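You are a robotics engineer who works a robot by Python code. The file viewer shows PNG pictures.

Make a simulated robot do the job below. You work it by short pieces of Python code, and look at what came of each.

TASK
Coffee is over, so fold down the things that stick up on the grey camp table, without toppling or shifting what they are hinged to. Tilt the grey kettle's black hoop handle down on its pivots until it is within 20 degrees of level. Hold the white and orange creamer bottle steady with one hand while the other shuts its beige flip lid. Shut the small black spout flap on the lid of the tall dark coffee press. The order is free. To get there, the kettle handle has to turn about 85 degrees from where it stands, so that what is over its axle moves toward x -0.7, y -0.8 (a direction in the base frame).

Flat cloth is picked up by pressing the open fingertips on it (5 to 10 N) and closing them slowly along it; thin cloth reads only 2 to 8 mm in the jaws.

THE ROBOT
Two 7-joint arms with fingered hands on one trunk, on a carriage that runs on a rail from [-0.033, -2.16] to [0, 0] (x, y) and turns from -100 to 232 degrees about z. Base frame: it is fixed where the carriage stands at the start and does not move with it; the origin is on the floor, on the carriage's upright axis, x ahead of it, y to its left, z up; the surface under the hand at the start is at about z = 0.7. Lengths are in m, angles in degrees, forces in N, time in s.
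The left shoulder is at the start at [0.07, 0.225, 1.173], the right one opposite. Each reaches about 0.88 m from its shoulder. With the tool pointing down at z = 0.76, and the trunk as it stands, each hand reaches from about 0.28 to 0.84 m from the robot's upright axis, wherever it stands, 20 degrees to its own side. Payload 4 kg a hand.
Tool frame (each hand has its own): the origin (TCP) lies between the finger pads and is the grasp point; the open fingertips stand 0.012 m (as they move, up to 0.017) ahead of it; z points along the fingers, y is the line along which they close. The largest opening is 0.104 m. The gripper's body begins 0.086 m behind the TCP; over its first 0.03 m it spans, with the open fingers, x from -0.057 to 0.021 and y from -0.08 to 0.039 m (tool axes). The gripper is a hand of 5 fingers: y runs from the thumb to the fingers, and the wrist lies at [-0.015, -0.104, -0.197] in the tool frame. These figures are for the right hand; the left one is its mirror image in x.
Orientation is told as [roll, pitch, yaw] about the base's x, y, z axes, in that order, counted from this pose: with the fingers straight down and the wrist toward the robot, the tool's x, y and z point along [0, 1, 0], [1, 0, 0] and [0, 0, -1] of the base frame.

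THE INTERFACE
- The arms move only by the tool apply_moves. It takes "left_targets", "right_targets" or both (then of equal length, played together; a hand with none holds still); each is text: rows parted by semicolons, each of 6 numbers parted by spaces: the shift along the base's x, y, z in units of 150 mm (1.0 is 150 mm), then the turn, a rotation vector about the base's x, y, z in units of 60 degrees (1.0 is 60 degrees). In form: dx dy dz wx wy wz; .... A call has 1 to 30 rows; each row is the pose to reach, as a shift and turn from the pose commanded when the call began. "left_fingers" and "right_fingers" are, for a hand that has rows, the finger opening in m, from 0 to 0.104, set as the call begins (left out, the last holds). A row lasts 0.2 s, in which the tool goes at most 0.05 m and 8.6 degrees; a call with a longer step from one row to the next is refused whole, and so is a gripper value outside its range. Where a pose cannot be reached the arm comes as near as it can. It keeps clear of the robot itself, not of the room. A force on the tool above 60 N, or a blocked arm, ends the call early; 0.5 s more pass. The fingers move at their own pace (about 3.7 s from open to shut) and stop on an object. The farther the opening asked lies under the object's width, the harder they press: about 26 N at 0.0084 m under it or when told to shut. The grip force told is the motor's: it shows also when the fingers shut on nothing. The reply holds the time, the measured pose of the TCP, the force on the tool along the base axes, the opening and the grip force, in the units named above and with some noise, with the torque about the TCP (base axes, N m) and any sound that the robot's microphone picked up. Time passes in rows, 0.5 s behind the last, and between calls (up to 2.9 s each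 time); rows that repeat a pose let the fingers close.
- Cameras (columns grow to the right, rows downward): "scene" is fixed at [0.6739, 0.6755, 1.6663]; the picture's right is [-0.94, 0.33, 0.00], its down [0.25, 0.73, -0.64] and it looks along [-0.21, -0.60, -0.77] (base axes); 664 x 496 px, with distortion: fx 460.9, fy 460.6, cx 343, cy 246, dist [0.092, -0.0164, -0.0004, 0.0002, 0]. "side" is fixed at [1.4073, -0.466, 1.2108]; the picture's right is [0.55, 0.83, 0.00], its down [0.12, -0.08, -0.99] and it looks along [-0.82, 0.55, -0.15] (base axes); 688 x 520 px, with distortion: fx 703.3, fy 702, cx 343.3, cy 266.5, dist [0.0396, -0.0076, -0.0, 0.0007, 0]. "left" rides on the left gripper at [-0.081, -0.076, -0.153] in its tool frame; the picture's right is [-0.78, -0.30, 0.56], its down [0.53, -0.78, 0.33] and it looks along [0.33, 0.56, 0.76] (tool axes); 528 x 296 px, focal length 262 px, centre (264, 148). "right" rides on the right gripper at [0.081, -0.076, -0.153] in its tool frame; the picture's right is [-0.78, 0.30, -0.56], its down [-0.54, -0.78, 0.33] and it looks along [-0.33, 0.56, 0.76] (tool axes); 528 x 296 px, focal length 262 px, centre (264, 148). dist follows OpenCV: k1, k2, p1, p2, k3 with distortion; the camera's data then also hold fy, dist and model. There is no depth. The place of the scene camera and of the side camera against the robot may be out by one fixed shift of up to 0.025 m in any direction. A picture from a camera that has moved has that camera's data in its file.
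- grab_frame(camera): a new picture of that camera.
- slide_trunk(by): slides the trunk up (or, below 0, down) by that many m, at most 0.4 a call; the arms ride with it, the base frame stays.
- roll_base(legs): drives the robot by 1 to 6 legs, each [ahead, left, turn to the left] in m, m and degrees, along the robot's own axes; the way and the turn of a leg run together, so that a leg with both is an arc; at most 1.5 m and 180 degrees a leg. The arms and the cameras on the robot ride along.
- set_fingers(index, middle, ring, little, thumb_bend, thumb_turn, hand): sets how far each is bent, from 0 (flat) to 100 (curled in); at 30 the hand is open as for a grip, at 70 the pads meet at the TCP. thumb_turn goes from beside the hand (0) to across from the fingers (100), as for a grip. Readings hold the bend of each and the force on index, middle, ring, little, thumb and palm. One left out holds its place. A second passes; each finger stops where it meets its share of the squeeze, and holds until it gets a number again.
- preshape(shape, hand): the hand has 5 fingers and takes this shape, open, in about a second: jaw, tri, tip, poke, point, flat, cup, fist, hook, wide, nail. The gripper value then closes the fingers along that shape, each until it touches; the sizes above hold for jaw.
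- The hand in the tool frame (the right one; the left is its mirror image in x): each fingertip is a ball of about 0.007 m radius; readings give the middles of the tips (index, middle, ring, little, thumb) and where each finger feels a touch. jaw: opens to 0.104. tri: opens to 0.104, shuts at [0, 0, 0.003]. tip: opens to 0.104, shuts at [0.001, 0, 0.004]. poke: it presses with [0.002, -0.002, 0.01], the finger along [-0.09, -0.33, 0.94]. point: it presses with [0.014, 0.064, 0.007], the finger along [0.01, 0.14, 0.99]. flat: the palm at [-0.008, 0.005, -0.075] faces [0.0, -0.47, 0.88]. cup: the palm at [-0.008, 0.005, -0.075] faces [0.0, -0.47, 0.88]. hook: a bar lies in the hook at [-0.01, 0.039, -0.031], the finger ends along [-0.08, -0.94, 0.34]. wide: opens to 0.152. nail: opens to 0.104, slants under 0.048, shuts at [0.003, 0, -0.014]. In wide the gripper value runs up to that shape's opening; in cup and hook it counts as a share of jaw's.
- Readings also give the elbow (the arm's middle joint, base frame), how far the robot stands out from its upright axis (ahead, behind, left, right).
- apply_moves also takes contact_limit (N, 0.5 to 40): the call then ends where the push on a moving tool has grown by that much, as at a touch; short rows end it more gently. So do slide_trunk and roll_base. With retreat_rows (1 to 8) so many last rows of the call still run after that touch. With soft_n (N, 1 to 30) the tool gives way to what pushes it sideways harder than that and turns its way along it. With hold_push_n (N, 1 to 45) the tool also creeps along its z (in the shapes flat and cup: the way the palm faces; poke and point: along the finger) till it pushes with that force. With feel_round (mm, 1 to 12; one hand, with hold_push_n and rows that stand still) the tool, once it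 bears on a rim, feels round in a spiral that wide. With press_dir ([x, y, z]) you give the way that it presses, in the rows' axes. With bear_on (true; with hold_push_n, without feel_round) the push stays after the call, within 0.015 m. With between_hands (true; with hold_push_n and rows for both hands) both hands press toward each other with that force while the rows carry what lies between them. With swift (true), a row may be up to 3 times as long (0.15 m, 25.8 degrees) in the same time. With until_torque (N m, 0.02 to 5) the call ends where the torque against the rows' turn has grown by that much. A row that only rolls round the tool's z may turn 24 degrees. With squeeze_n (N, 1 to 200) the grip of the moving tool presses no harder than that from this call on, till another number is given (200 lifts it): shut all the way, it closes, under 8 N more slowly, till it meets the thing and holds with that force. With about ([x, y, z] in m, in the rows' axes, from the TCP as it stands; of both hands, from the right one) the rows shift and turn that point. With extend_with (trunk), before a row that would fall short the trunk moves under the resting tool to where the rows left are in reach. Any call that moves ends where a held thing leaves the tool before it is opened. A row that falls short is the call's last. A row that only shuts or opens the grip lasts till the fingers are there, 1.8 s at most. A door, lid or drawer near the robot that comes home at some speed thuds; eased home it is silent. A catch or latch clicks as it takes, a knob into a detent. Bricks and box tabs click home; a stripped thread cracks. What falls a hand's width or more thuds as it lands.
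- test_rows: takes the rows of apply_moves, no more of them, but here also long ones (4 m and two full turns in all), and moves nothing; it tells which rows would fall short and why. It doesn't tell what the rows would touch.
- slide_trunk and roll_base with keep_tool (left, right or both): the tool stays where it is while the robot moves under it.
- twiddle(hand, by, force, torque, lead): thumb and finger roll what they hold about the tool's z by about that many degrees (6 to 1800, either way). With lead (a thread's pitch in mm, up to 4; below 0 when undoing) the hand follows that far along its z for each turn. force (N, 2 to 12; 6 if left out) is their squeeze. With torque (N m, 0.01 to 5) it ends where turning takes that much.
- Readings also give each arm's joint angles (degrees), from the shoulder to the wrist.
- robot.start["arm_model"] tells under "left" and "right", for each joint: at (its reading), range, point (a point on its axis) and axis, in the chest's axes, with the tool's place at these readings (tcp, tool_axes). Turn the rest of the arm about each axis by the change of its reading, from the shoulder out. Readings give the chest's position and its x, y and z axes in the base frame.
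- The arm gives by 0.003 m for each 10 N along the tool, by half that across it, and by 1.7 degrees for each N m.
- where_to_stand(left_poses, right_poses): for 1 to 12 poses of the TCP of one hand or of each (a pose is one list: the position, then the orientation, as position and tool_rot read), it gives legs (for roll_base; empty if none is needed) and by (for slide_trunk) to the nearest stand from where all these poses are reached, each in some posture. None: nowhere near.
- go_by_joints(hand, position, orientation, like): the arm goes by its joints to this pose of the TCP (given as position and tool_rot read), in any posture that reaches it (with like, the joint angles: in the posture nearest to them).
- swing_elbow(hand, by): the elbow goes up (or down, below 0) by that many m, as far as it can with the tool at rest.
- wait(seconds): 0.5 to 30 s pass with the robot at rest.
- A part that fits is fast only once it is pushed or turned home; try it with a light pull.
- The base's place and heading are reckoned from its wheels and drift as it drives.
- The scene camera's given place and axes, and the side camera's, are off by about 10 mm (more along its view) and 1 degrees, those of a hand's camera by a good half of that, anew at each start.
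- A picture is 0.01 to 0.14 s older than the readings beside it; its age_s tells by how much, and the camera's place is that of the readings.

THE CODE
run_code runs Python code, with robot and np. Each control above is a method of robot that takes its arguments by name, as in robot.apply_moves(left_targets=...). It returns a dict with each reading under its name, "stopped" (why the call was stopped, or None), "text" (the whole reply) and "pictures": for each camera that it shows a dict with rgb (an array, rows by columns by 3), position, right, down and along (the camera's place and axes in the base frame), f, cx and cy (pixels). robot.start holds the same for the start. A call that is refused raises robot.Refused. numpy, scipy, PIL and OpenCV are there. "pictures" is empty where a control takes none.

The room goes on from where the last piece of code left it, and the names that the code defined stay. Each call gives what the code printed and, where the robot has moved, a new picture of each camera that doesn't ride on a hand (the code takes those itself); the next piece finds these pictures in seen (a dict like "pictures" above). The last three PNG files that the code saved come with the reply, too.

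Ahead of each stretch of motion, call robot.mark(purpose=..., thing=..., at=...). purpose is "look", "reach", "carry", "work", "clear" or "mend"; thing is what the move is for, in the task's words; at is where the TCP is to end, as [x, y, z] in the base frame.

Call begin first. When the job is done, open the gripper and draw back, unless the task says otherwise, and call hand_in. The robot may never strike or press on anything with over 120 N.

Request:
begin()

```text
The code runs in /workdir/runs/start0.
time: 0.0
left_position: [0.4696, 0.4123, 1.1756]
left_tool_rot: [0.0, 0.0, 0.1]
left_contact_force: [-0.6, -0.3, 0.2]
left_moment: [-0.01, -0.01, 0.01]
left_grip_width: 0.1037
left_gripper_force: 0.0
left_shape: jaw
left_bend: [30.0, 30.0, 30.0, 30.0, 30.0, 97.0]
left_finger forces: [0.0, 0.0, 0.1, 0.1, 0.0, 0.0]
left_fingertips: [[-0.006, 0.058, 0.0032], [0.0113, 0.059, 0.0036], [0.0276, 0.0597, 0.0], [0.0434, 0.0564, -0.0192], [-0.0006, -0.059, 0.0023]]
left_joint angles: [62.0, 70.0, -15.4, 110.4, 76.3, -106.1, 25.4]
left_elbow: [0.1839, 0.5431, 1.1329]
right_position: [0.6186, -0.0246, 1.2109]
right_tool_rot: [-0.1, -0.1, 0.0]
right_contact_force: [0.6, 0.2, -0.2]
right_moment: [-0.02, 0.0, 0.0]
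right_grip_width: 0.1036
right_gripper_force: 0.0
right_shape: jaw
right_bend: [30.0, 30.0, 30.0, 30.0, 30.0, 97.0]
right_finger forces: [0.1, 0.0, 0.0, 0.1, 0.0, 0.1]
right_fingertips: [[0.0055, 0.0573, 0.0038], [-0.0118, 0.0592, 0.0036], [-0.0278, 0.0585, -0.0001], [-0.0429, 0.0568, -0.0187], [-0.0004, -0.0594, 0.0024]]
right_joint angles: [109.1, 16.7, -76.6, 78.5, -108.4, 94.2, -120.9]
right_elbow: [0.382, -0.3018, 1.2866]
trunk travel left (down, up): [-0.668, 0.272]
robot x, y, heading: [0.0041, 0.0002, 0.2]
stands out: [0.696, 0.228, 0.618, 2.382]
chest position: [0.0003, 0.0002, 1.1735]
chest axes: [[1.0, 0.0, 0.0], [0.0, 1.0, 0.0], [0.0, 0.0, 1.0]]
at 0 s; pictures: scene, side
```

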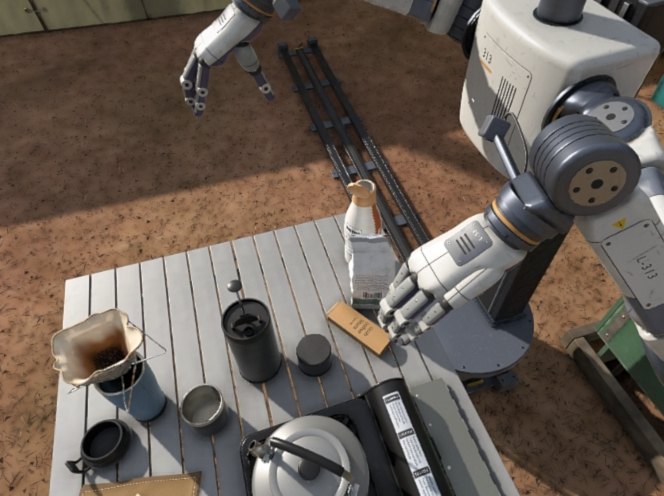

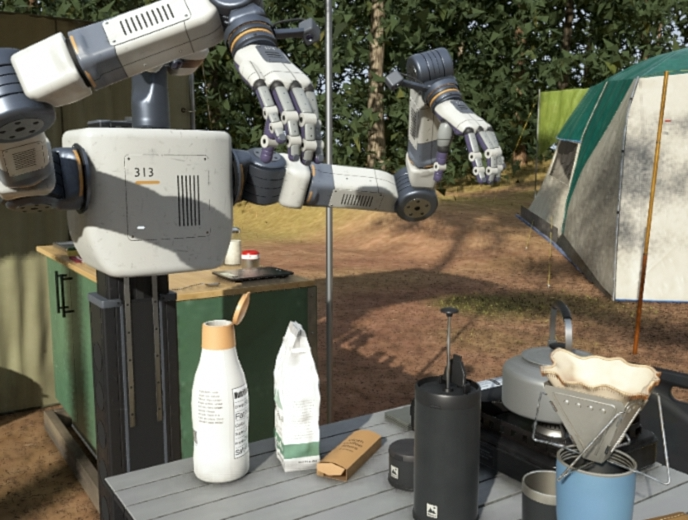

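```python
from PIL import Image
import cv2, json
print(robot.start.keys())
print(robot.start['arm_model'])
for k,v in robot.start['pictures'].items():
    print(k,{a:b for a,b in v.items() if a!='rgb'})
def save(rgb,name,box=None,s=1):
    im=Image.fromarray(rgb)
    if box: im=im.crop(box)
    im=im.resize((int(im.width*s),int(im.height*s)),Image.LANCZOS)
    im.save(name)
P0=robot.start['pictures']
r=robot.grab_frame(camera='left'); L0=r['pictures']['left']
r=robot.grab_frame(camera='right'); R0=r['pictures']['right']
print({a:b for a,b in L0.items() if a!='rgb'})
print({a:b for a,b in R0.items() if a!='rgb'})
save(L0['rgb'],'l.png',s=2);save(R0['rgb'],'r.png',s=2)
save(P0['scene']['rgb'],'sc.png',(30,150,530,496),2.5)
```

```text
dict_keys(['stopped', 'text', 'time', 'left_position', 'left_tool_rot', 'left_contact_force', 'left_moment', 'left_grip_width', 'left_gripper_force', 'left_shape', 'left_bend', 'left_finger forces', 'left_fingertips', 'left_joint angles', 'left_elbow', 'right_position', 'right_tool_rot', 'right_contact_force', 'right_moment', 'right_grip_width', 'right_gripper_force', 'right_shape', 'right_bend', 'right_finger forces', 'right_fingertips', 'right_joint angles', 'right_elbow', 'trunk travel left (down, up)', 'robot x, y, heading', 'stands out', 'chest position', 'chest axes', 'pictures', 'arm_model'])
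{'left': {'at': [62.01, 70.01, -15.45, 110.36, 76.3, -106.1, 25.44], 'range': [[-66.0, 170.0], [-23.0, 147.0], [-147.0, 147.0], [2.0, 144.0], [-164.0, 164.0], [-115.0, 115.0], [-172.0, 172.0]], 'point': [[0.07, 0.155, 0.0], [0.07, 0.225, 0.0], [0.1008, 0.3208, -0.0164], [0.1861, 0.5427, -0.0399], [0.2503, 0.5175, 0.0384], [0.3648, 0.4277, 0.2002], [0.3979, 0.4277, 0.1563]], 'axis': [[0.0, -1.0, 0.0], [0.4693, 0.0, 0.8831], [-0.3019, -0.9397, 0.1604], [0.6749, -0.3295, -0.6603], [-0.5263, 0.4123, -0.7437], [-0.3427, -0.9033, -0.2583], [-0.6018, -0.0001, 0.7987]], 'slides': [False, False, False, False, False, False, False], 'tcp': [0.4693, 0.4127, 0.003], 'tool_axes': [[-0.0004, 1.0, -0.0002], [1.0, 0.0004, 0.0], [0.0, -0.0002, -1.0]]}, 'right': {'at': [109.11, 16.67, -76.57, 78.46, -108.38, 94.23, -120.94], 'range': [[-66.0, 170.0], [-23.0, 147.0], [-147.0, 147.0], [2.0, 144.0], [-164.0, 164.0], [-115.0, 115.0], [-172.0, 172.0]], 'point': [[0.07, -0.155, 0.0], [0.07, -0.225, 0.0], [0.1623, -0.2543, 0.032], [0.3815, -0.3039, 0.1129], [0.4358, -0.2257, 0.1554], [0.5152, -0.0395, 0.2353], [0.5483, -0.0395, 0.1914]], 'axis': [[0.0, -1.0, 0.0], [0.3274, 0.0, -0.9449], [0.9051, -0.2869, 0.3137], [-0.3815, -0.2226, 0.8972], [0.3649, 0.8555, 0.3674], [-0.6857, 0.5139, -0.5155], [0.6011, 0.0006, -0.7991]], 'slides': [False, False, False, False, False, False, False], 'tcp': [0.6195, -0.0244, 0.038], 'tool_axes': [[-0.0006, 1.0, 0.0003], [1.0, 0.0006, -0.0008], [-0.0008, 0.0003, -1.0]]}}
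scene {'position': array([0.6739, 0.6755, 1.6663]), 'right': array([-0.9447,  0.3279,  0.    ]), 'down': array([ 0.2529,  0.7286, -0.6366]), 'along': array([-0.2088, -0.6014, -0.7712]), 'f': 460.9, 'cx': 343.0, 'cy': 246.0, 'fy': 460.6, 'dist': array([ 0.092 , -0.0164, -0.0004,  0.0002,  0.    ]), 'model': 'radial', 'age_s': 0.077}
right {'position': array([0.542 , 0.0566, 1.3632]), 'right': array([ 0.2974, -0.7757,  0.5566]), 'down': array([-0.7769, -0.5355, -0.3311]), 'along': array([ 0.5549, -0.334 , -0.7619]), 'f': 262.4, 'cx': 264.0, 'cy': 148.0, 'age_s': 0.084}
left {'position': array([0.3938, 0.3319, 1.3298]), 'right': array([-0.2955, -0.7766, -0.5565]), 'down': array([-0.777 ,  0.5342, -0.333 ]), 'along': array([ 0.5559,  0.3339, -0.7612]), 'f': 262.4, 'cx': 264.0, 'cy': 148.0, 'age_s': 0.083}
side {'position': array([ 1.4073, -0.466 ,  1.2108]), 'right': array([0.5548, 0.832 , 0.    ]), 'down': array([ 0.1213, -0.0809, -0.9893]), 'along': array([-0.8231,  0.5489, -0.1458]), 'f': 703.3, 'cx': 343.3, 'cy': 266.5, 'fy': 702.0, 'dist': array([ 0.0396, -0.0076, -0.    ,  0.0007,  0.    ]), 'model': 'radial', 'age_s': 0.088}
{'position': array([0.3938, 0.3319, 1.3298]), 'right': array([-0.2955, -0.7766, -0.5565]), 'down': array([-0.777 ,  0.5342, -0.333 ]), 'along': array([ 0.5559,  0.3339, -0.7612]), 'f': 262.4, 'cx': 264.0, 'cy': 148.0, 'age_s': 0.083}
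{'position': array([0.542 , 0.0566, 1.3632]), 'right': array([ 0.2974, -0.7757,  0.5566]), 'down': array([-0.7769, -0.5355, -0.3311]), 'along': array([ 0.5549, -0.334 , -0.7619]), 'f': 262.4, 'cx': 264.0, 'cy': 148.0, 'age_s': 0.084}
at 0 s; pictures: l.png, r.png, sc.png
```

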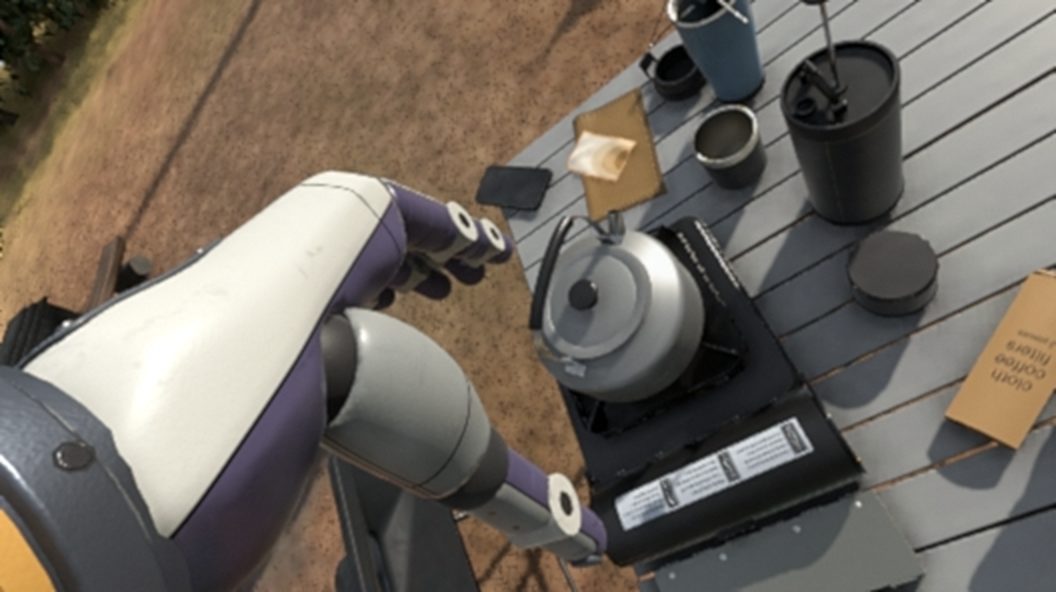

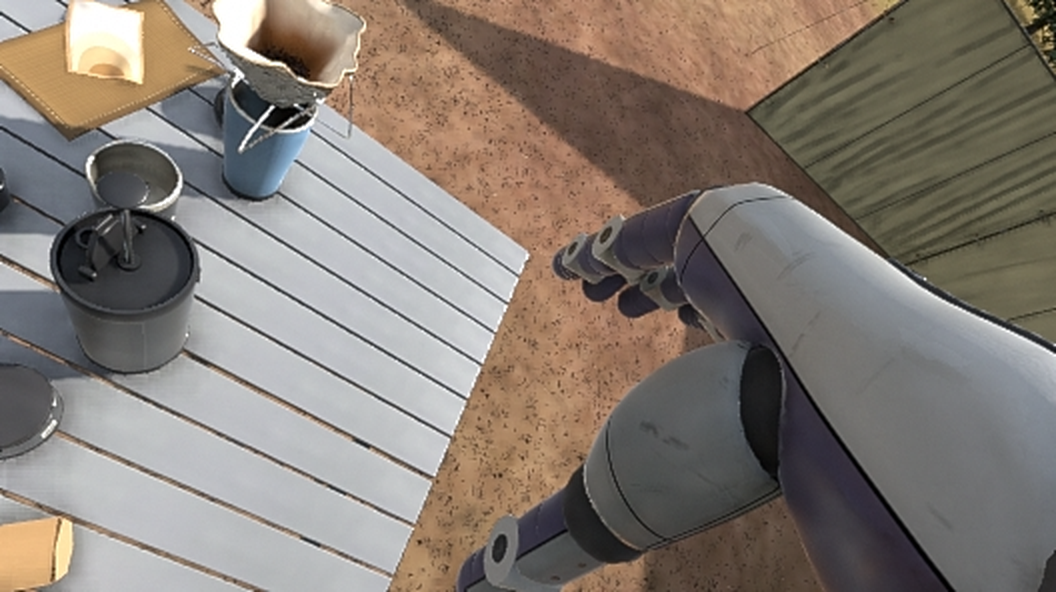

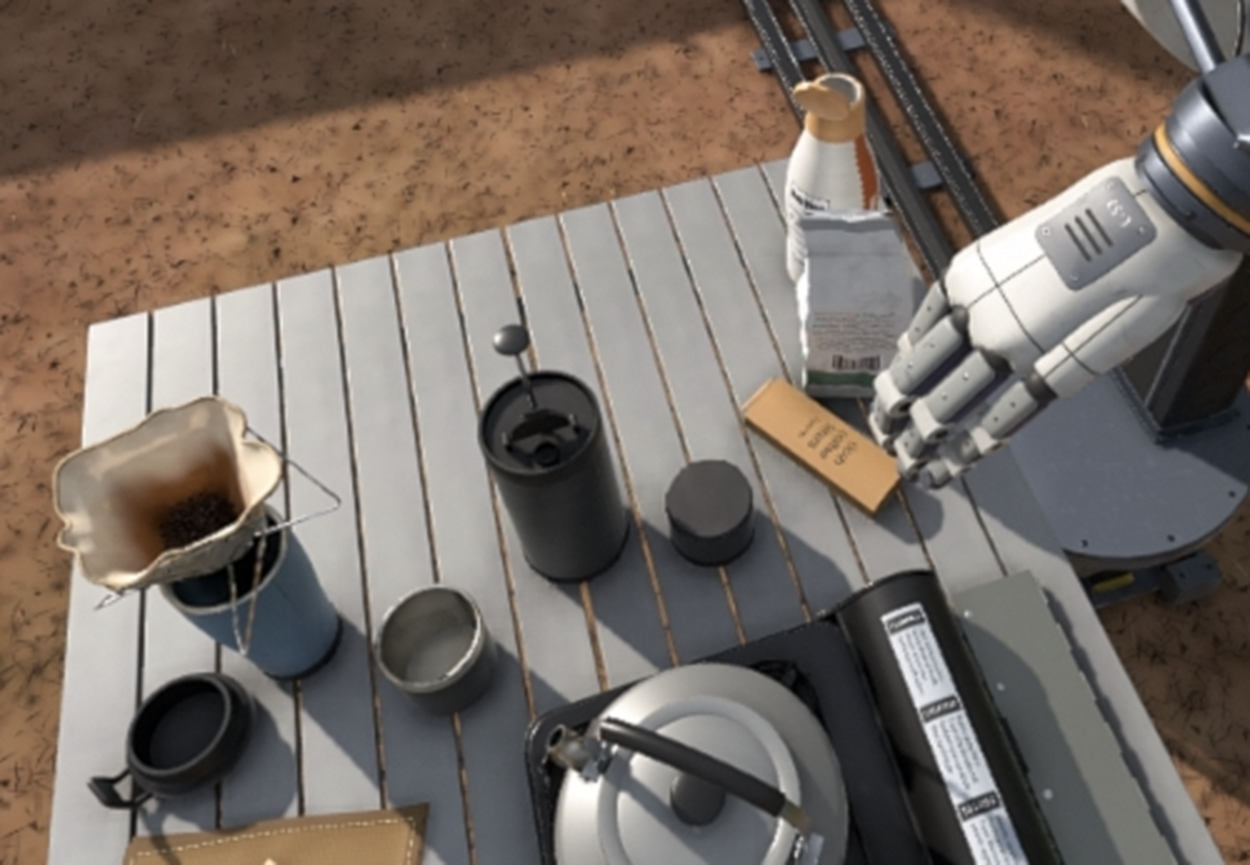

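```python
def grab(cam,n=4):
    ps=[robot.grab_frame(camera=cam)['pictures'][cam] for _ in range(n)]
    p=dict(ps[-1]); p['rgb']=np.mean([q['rgb'].astype(float) for q in ps],0).round().astype(np.uint8)
    return p
C={c:grab(c,5) for c in ['scene','side','left','right']}
def zoom(p,box,s,name,gamma=1.0,grid=10,marks=()):
    x0,y0,x1,y1=box
    a=p['rgb'][y0:y1,x0:x1].astype(float)/255
    a=(a**gamma*255).astype(np.uint8)
    a=cv2.resize(a,None,fx=s,fy=s,interpolation=cv2.INTER_CUBIC)
    a=np.ascontiguousarray(a)
    if grid:
        for x in range((x0//grid+1)*grid,x1,grid):
            X=int((x-x0+.5)*s); cv2.line(a,(X,0),(X,8),(255,255,0),1); cv2.putText(a,str(x),(X-12,20),0,0.38,(255,255,0),1)
        for y in range((y0//grid+1)*grid,y1,grid):
            Y=int((y-y0+.5)*s); cv2.line(a,(0,Y),(8,Y),(255,255,0),1); cv2.putText(a,str(y),(10,Y+4),0,0.38,(255,255,0),1)
        for x in range((x0//grid+1)*grid,x1,grid):
            for y in range((y0//grid+1)*grid,y1,grid):
                cv2.circle(a,(int((x-x0+.5)*s),int((y-y0+.5)*s)),1,(0,255,255),-1)
    for m in marks:
        cv2.circle(a,(int((m[0]-x0+.5)*s),int((m[1]-y0+.5)*s)),2,(255,0,0),-1)
    if name: Image.fromarray(a).save(name)
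    return a
zoom(C['side'],(170,275,340,495),5,'a.png')
zoom(C['side'],(400,290,600,430),6,'b.png',0.7)
zoom(C['scene'],(330,165,410,265),10,'c.png')
```

```text
at 0 s; pictures: a.png, b.png, c.png
```

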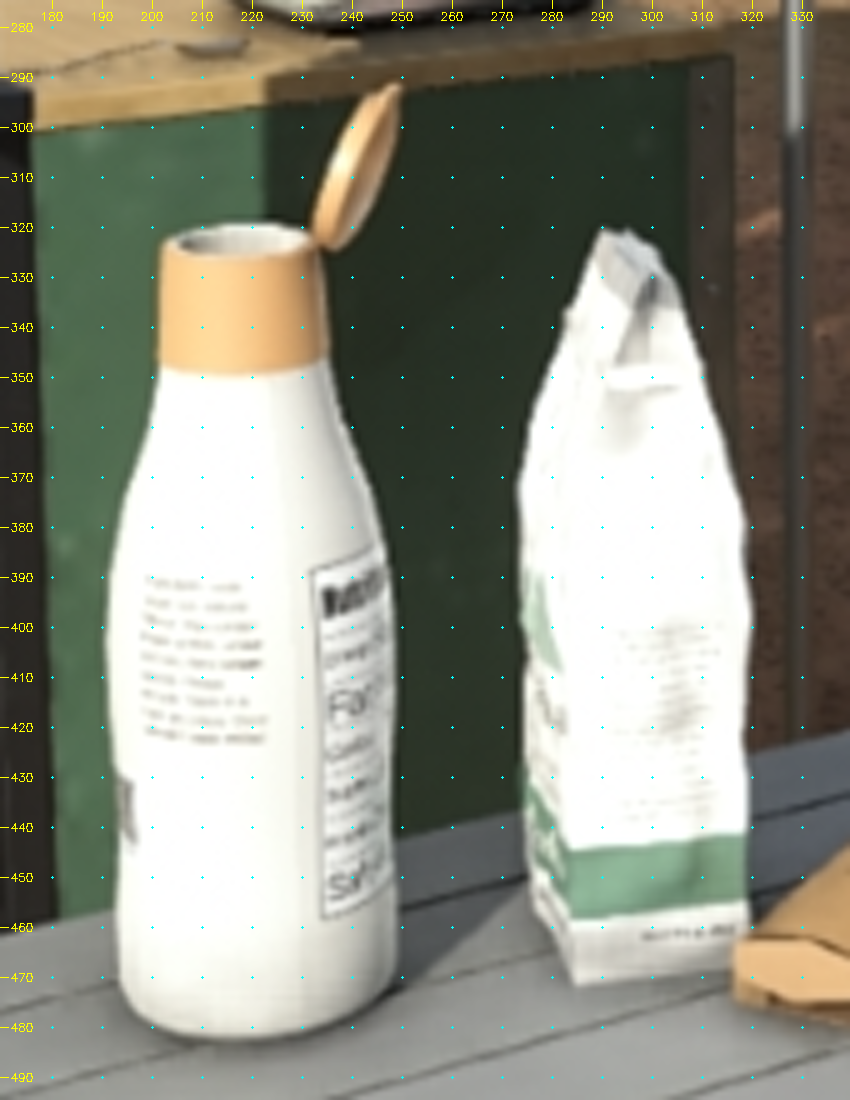

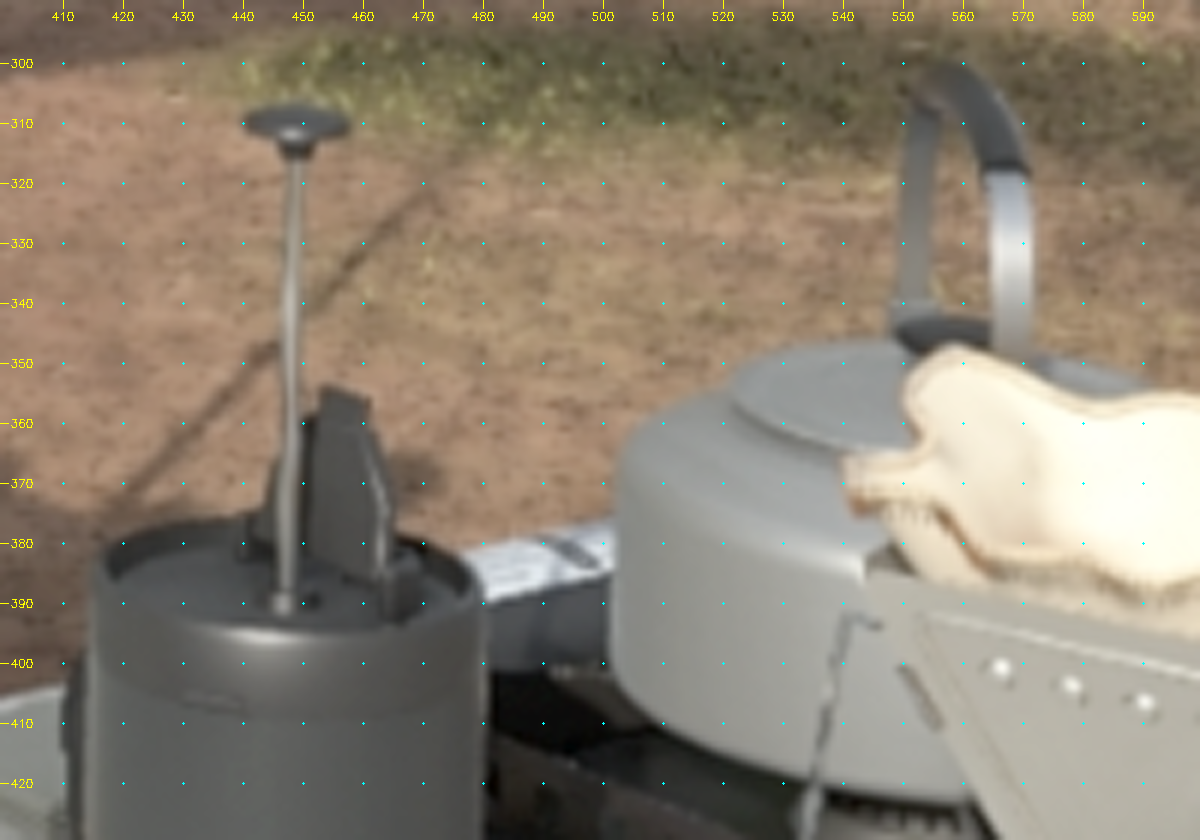

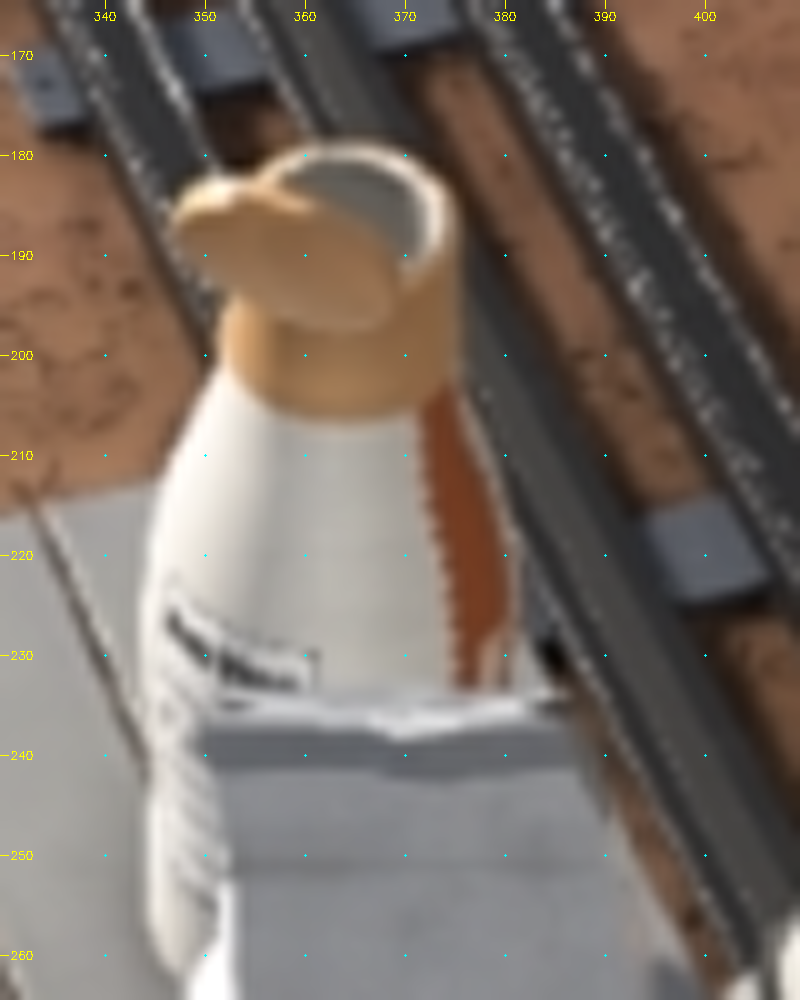

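```python
zoom(C['scene'],(210,270,290,350),12,'a.png',0.55)
zoom(C['left'],(380,0,465,75),12,'b.png',0.55)
zoom(C['right'],(15,80,110,170),11,'c.png',0.6)
```

```text
at 0 s; pictures: a.png, b.png, c.png
```

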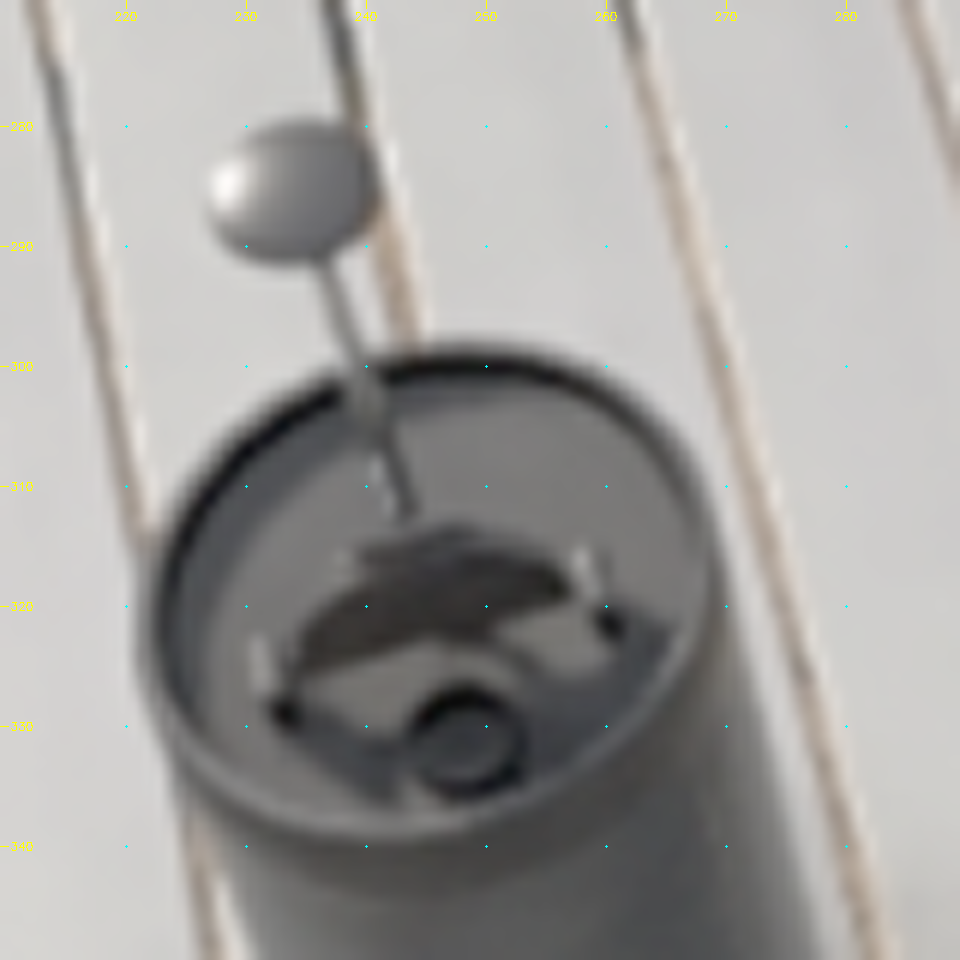

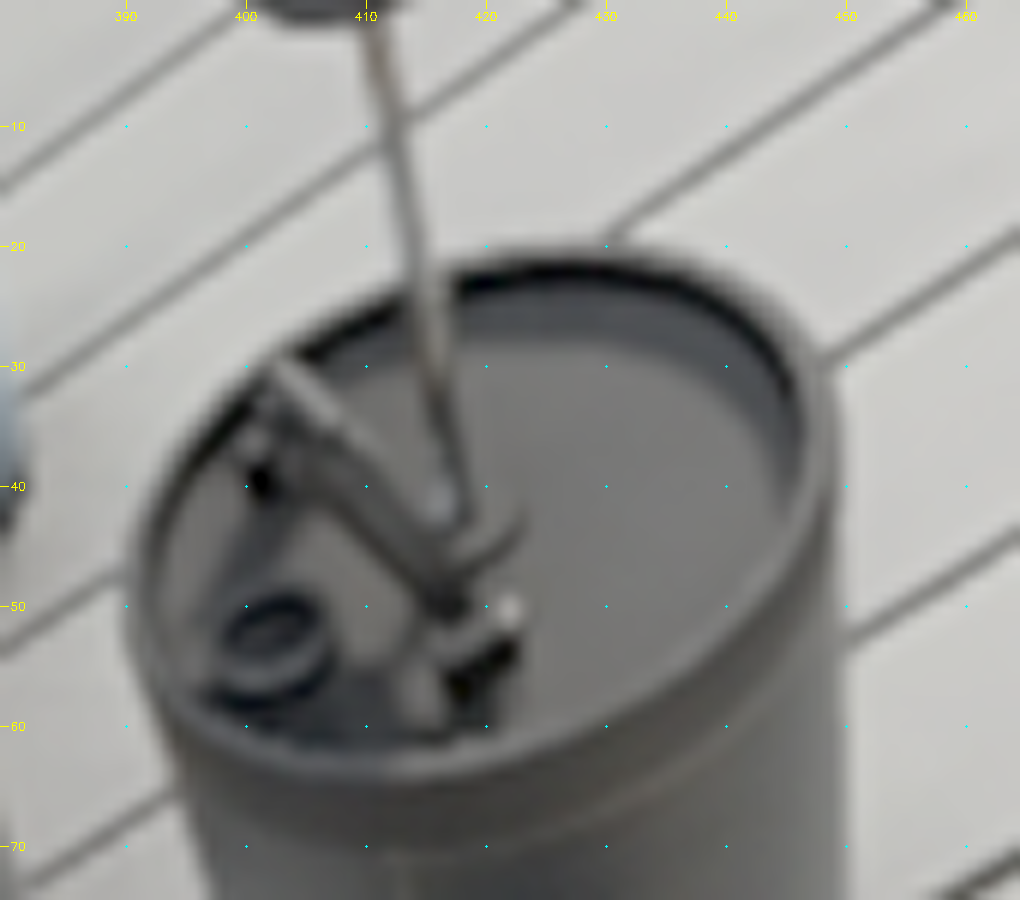

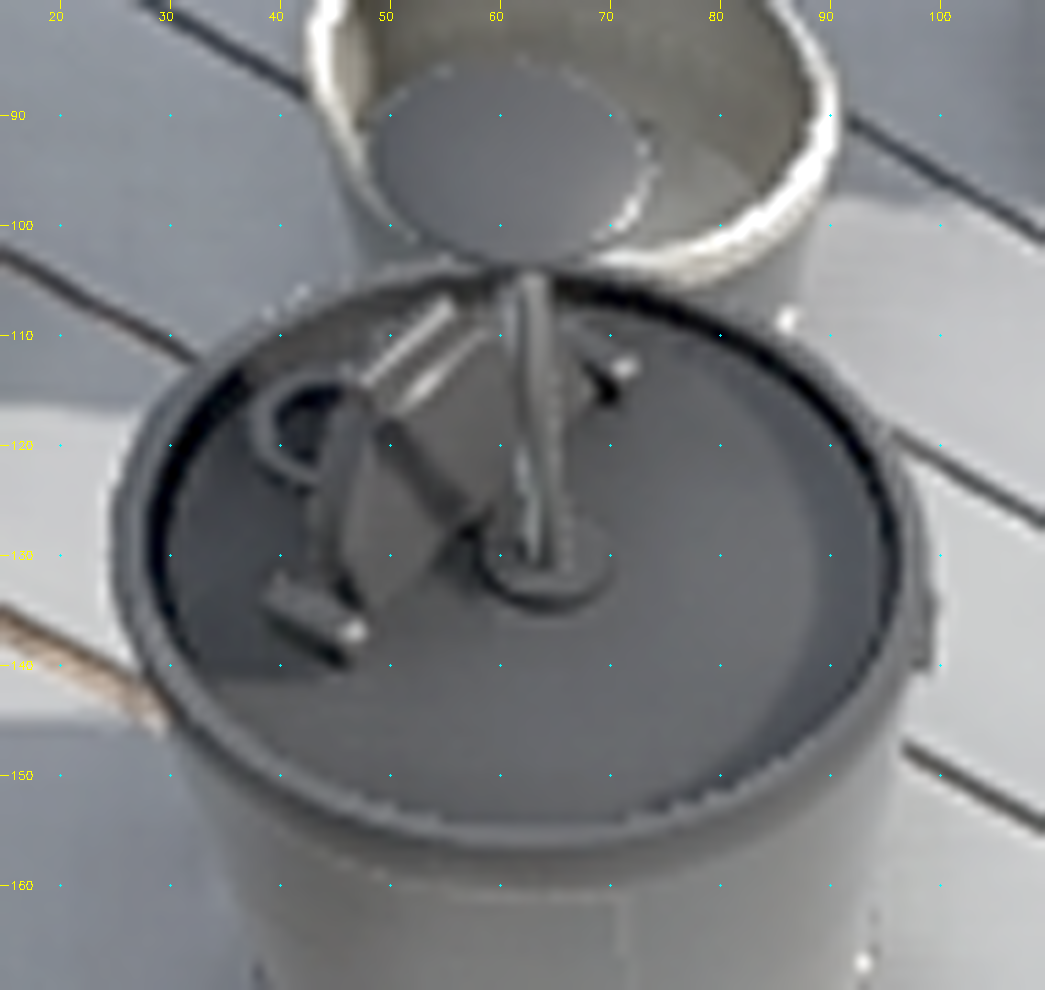

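```python
zoom(C['scene'],(235,400,385,496),8,'a.png',0.8)
zoom(C['left'],(250,90,370,215),8,'b.png',0.8)
zoom(C['side'],(240,0,530,230),4,'c.png',0.8)
```

```text
at 0 s; pictures: a.png, b.png, c.png
```

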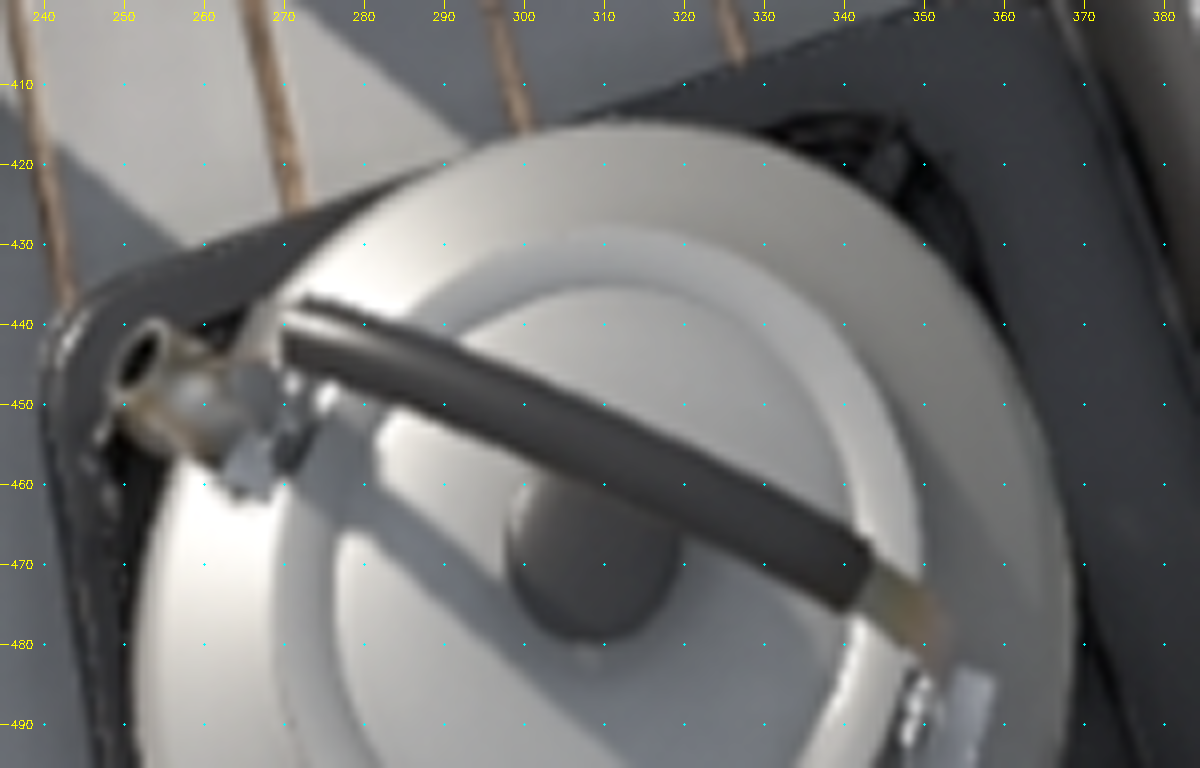

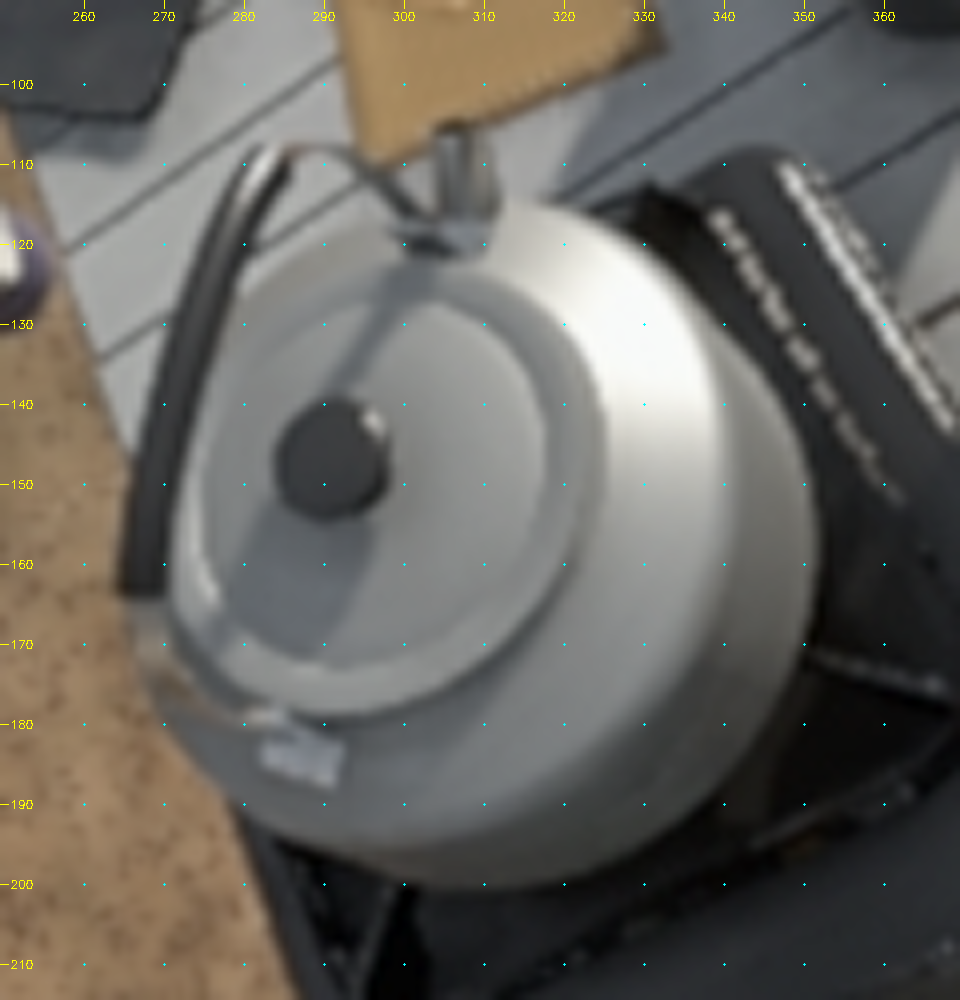

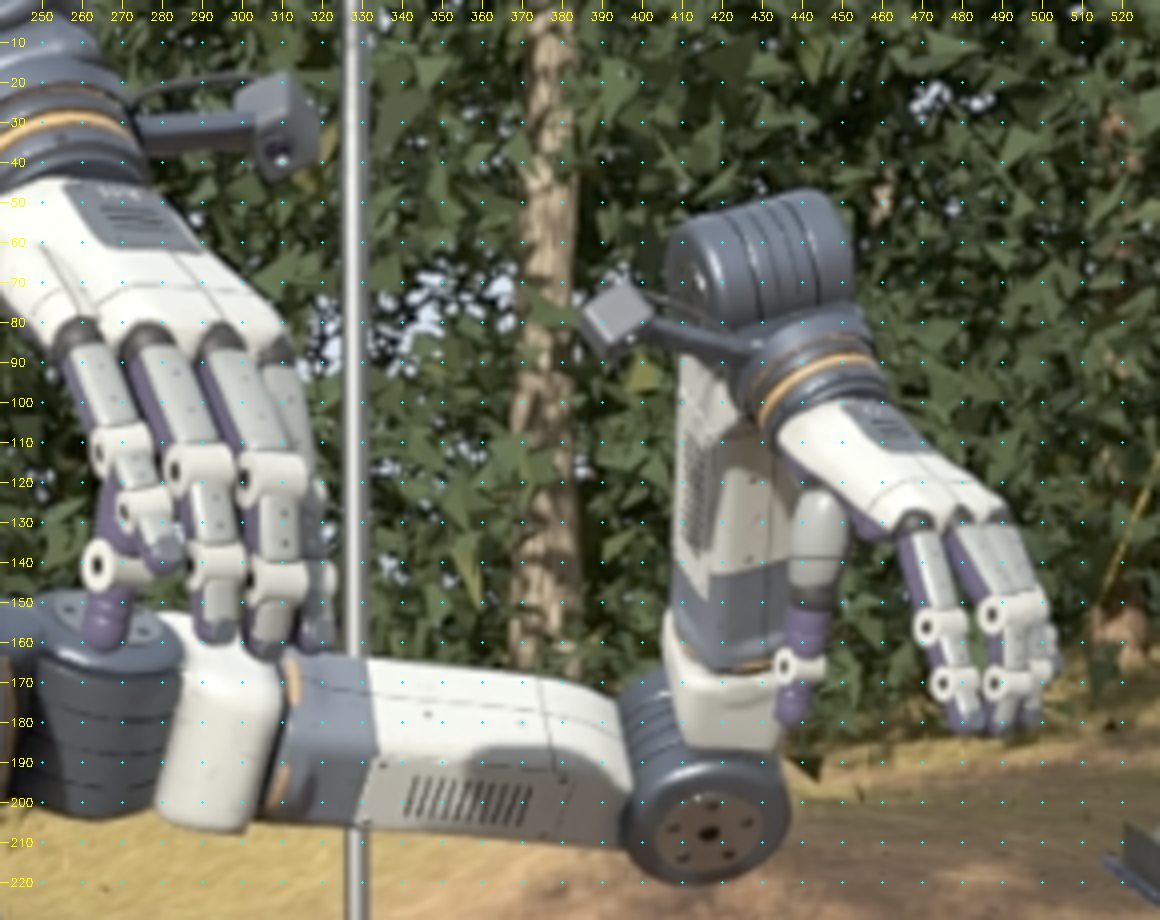

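```python
from scipy.spatial.transform import Rotation as Rot
from scipy.optimize import least_squares
np.set_printoptions(precision=4,suppress=True,linewidth=160)
R00=np.array([[0,1,0],[1,0,0],[0,0,-1.]]).T
def Rtool(rpy): return Rot.from_euler('xyz',rpy,degrees=True).as_matrix()@R00
def rpy_of(R): return Rot.from_matrix(R@R00.T).as_euler('xyz',degrees=True)
def camRt(p,d=None):
    R=np.array([p['right'],p['down'],p['along']]).T; t=np.array(p['position'],float)
    u,_,vt=np.linalg.svd(R); R=u@vt
    if d is not None:
        t=t+R@d[:3]; R=R@Rot.from_rotvec(d[3:]).as_matrix()
    return R,t
def proj(p,X,d=None):
    R,t=camRt(p,d); X=np.atleast_2d(X); q=(X-t)@R
    x=q[:,0]/q[:,2]; y=q[:,1]/q[:,2]
    if 'dist' in p:
        k1,k2,p1,p2,k3=p['dist']; r2=x*x+y*y; k=1+k1*r2+k2*r2**2+k3*r2**3
        x,y=x*k+2*p1*x*y+p2*(r2+2*x*x), y*k+p1*(r2+2*y*y)+2*p2*x*y
    return np.c_[p['f']*x+p['cx'],p.get('fy',p['f'])*y+p['cy']]
def ray(p,uv,d=None):
    R,t=camRt(p,d)
    K=np.array([[p['f'],0,p['cx']],[0,p.get('fy',p['f']),p['cy']],[0,0,1]])
    xy=cv2.undistortPoints(np.array([[uv]],float),K,np.array(p.get('dist',np.zeros(5))))[0,0]
    v=R@np.r_[xy,1]; return t,v/np.linalg.norm(v)
def tips(r,h):
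    return np.array(r[h+'_position'])+np.array(r[h+'_fingertips'])@Rtool(r[h+'_tool_rot']).T
S=robot.start
tl,tr=tips(S,'left'),tips(S,'right')
for c in C:
    print(c,'L',proj(C[c],tl).round(1).tolist(),'R',proj(C[c],tr).round(1).tolist())
print(proj(C['side'],C['right']['position']))
zoom(C['side'],(240,110,530,200),4,'a.png',0.8,marks=np.r_[proj(C['side'],tl),proj(C['side'],tr)])
zoom(C['scene'],(170,50,290,130),9,'b.png',0.8,marks=proj(C['scene'],tr))
zoom(C['scene'],(315,270,450,365),8,'c.png',0.8,marks=proj(C['scene'],tl))
```

```text
scene L [[383.3, 311.5], [387.9, 323.5], [393.0, 333.6], [402.6, 336.2], [469.8, 289.0]] R [[203.7, 116.7], [200.9, 110.9], [199.3, 103.5], [196.1, 88.4], [272.2, 101.4]]
side L [[482.0, 185.4], [489.7, 185.5], [496.8, 183.2], [502.2, 172.0], [438.8, 183.3]] R [[315.1, 166.0], [303.5, 165.8], [291.4, 162.6], [279.2, 146.4], [265.7, 164.7]]
left L [[252.3, 133.9], [236.9, 144.4], [220.2, 152.4], [191.5, 158.2], [298.2, 286.1]] R [[772.2, -574.2], [817.7, -624.0], [880.7, -699.6], [1010.8, -905.9], [1455.1, -974.3]]
right L [[-4608.9, -1293.6], [-6372.4, -1915.0], [-13363.1, -4329.9], [7947.3, 2887.2], [2620.2, 288.9]] R [[278.1, 133.8], [294.1, 143.2], [310.3, 152.3], [338.5, 156.5], [233.9, 286.3]]
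[[310.6276  51.5594]]
at 0 s; pictures: a.png, b.png, c.png
```

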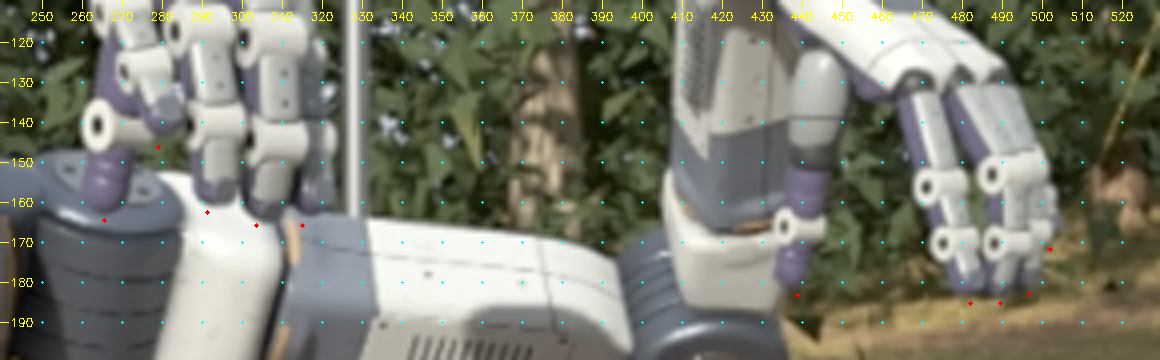

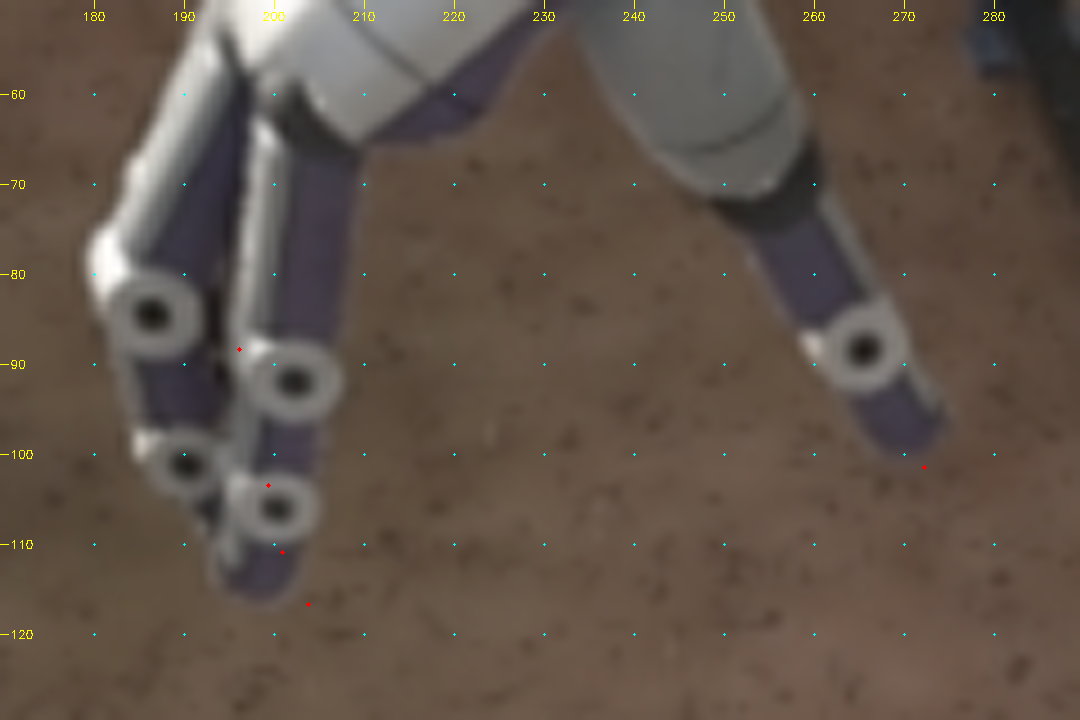

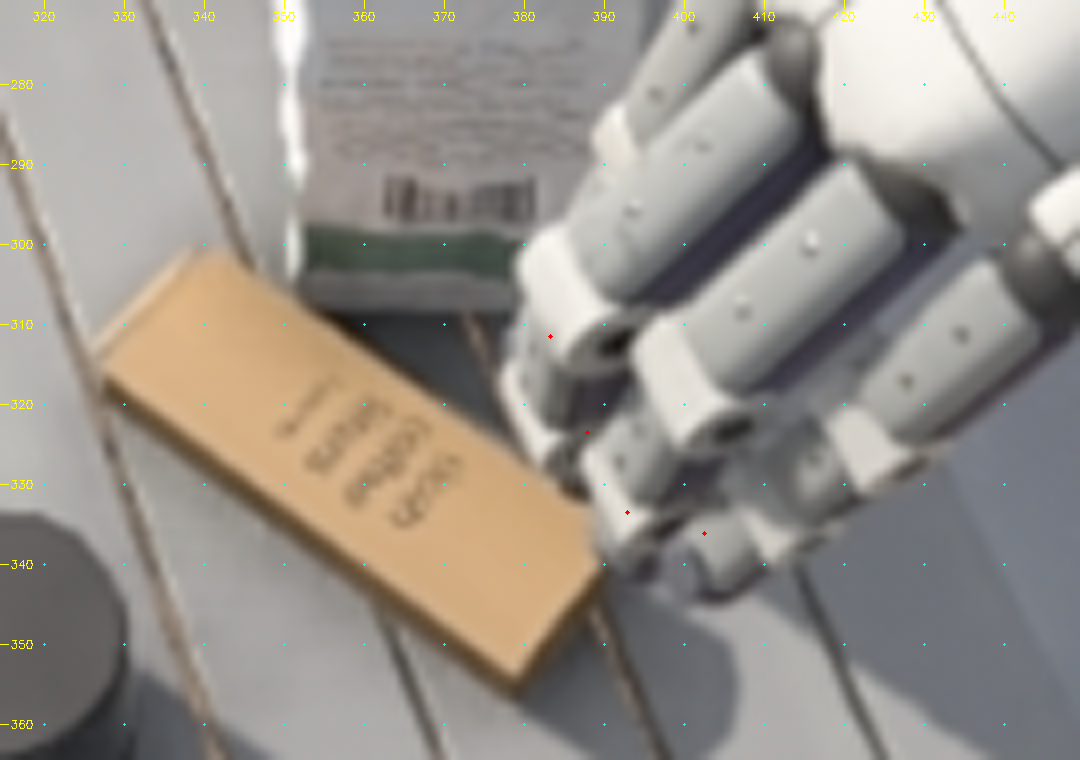

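```python
a=zoom(C['left'],(200,90,330,296),5,None,0.7,marks=proj(C['left'],tl))
b=zoom(C['right'],(210,90,350,296),5,None,0.7,marks=proj(C['right'],tr))
Image.fromarray(np.hstack([a,b])).save('a.png')
zoom(C['left'],(335,40,528,240),5,'b.png',0.8)
zoom(C['side'],(300,400,600,520),4,'c.png',0.7)
```

```text
at 0 s; pictures: a.png, b.png, c.png
```

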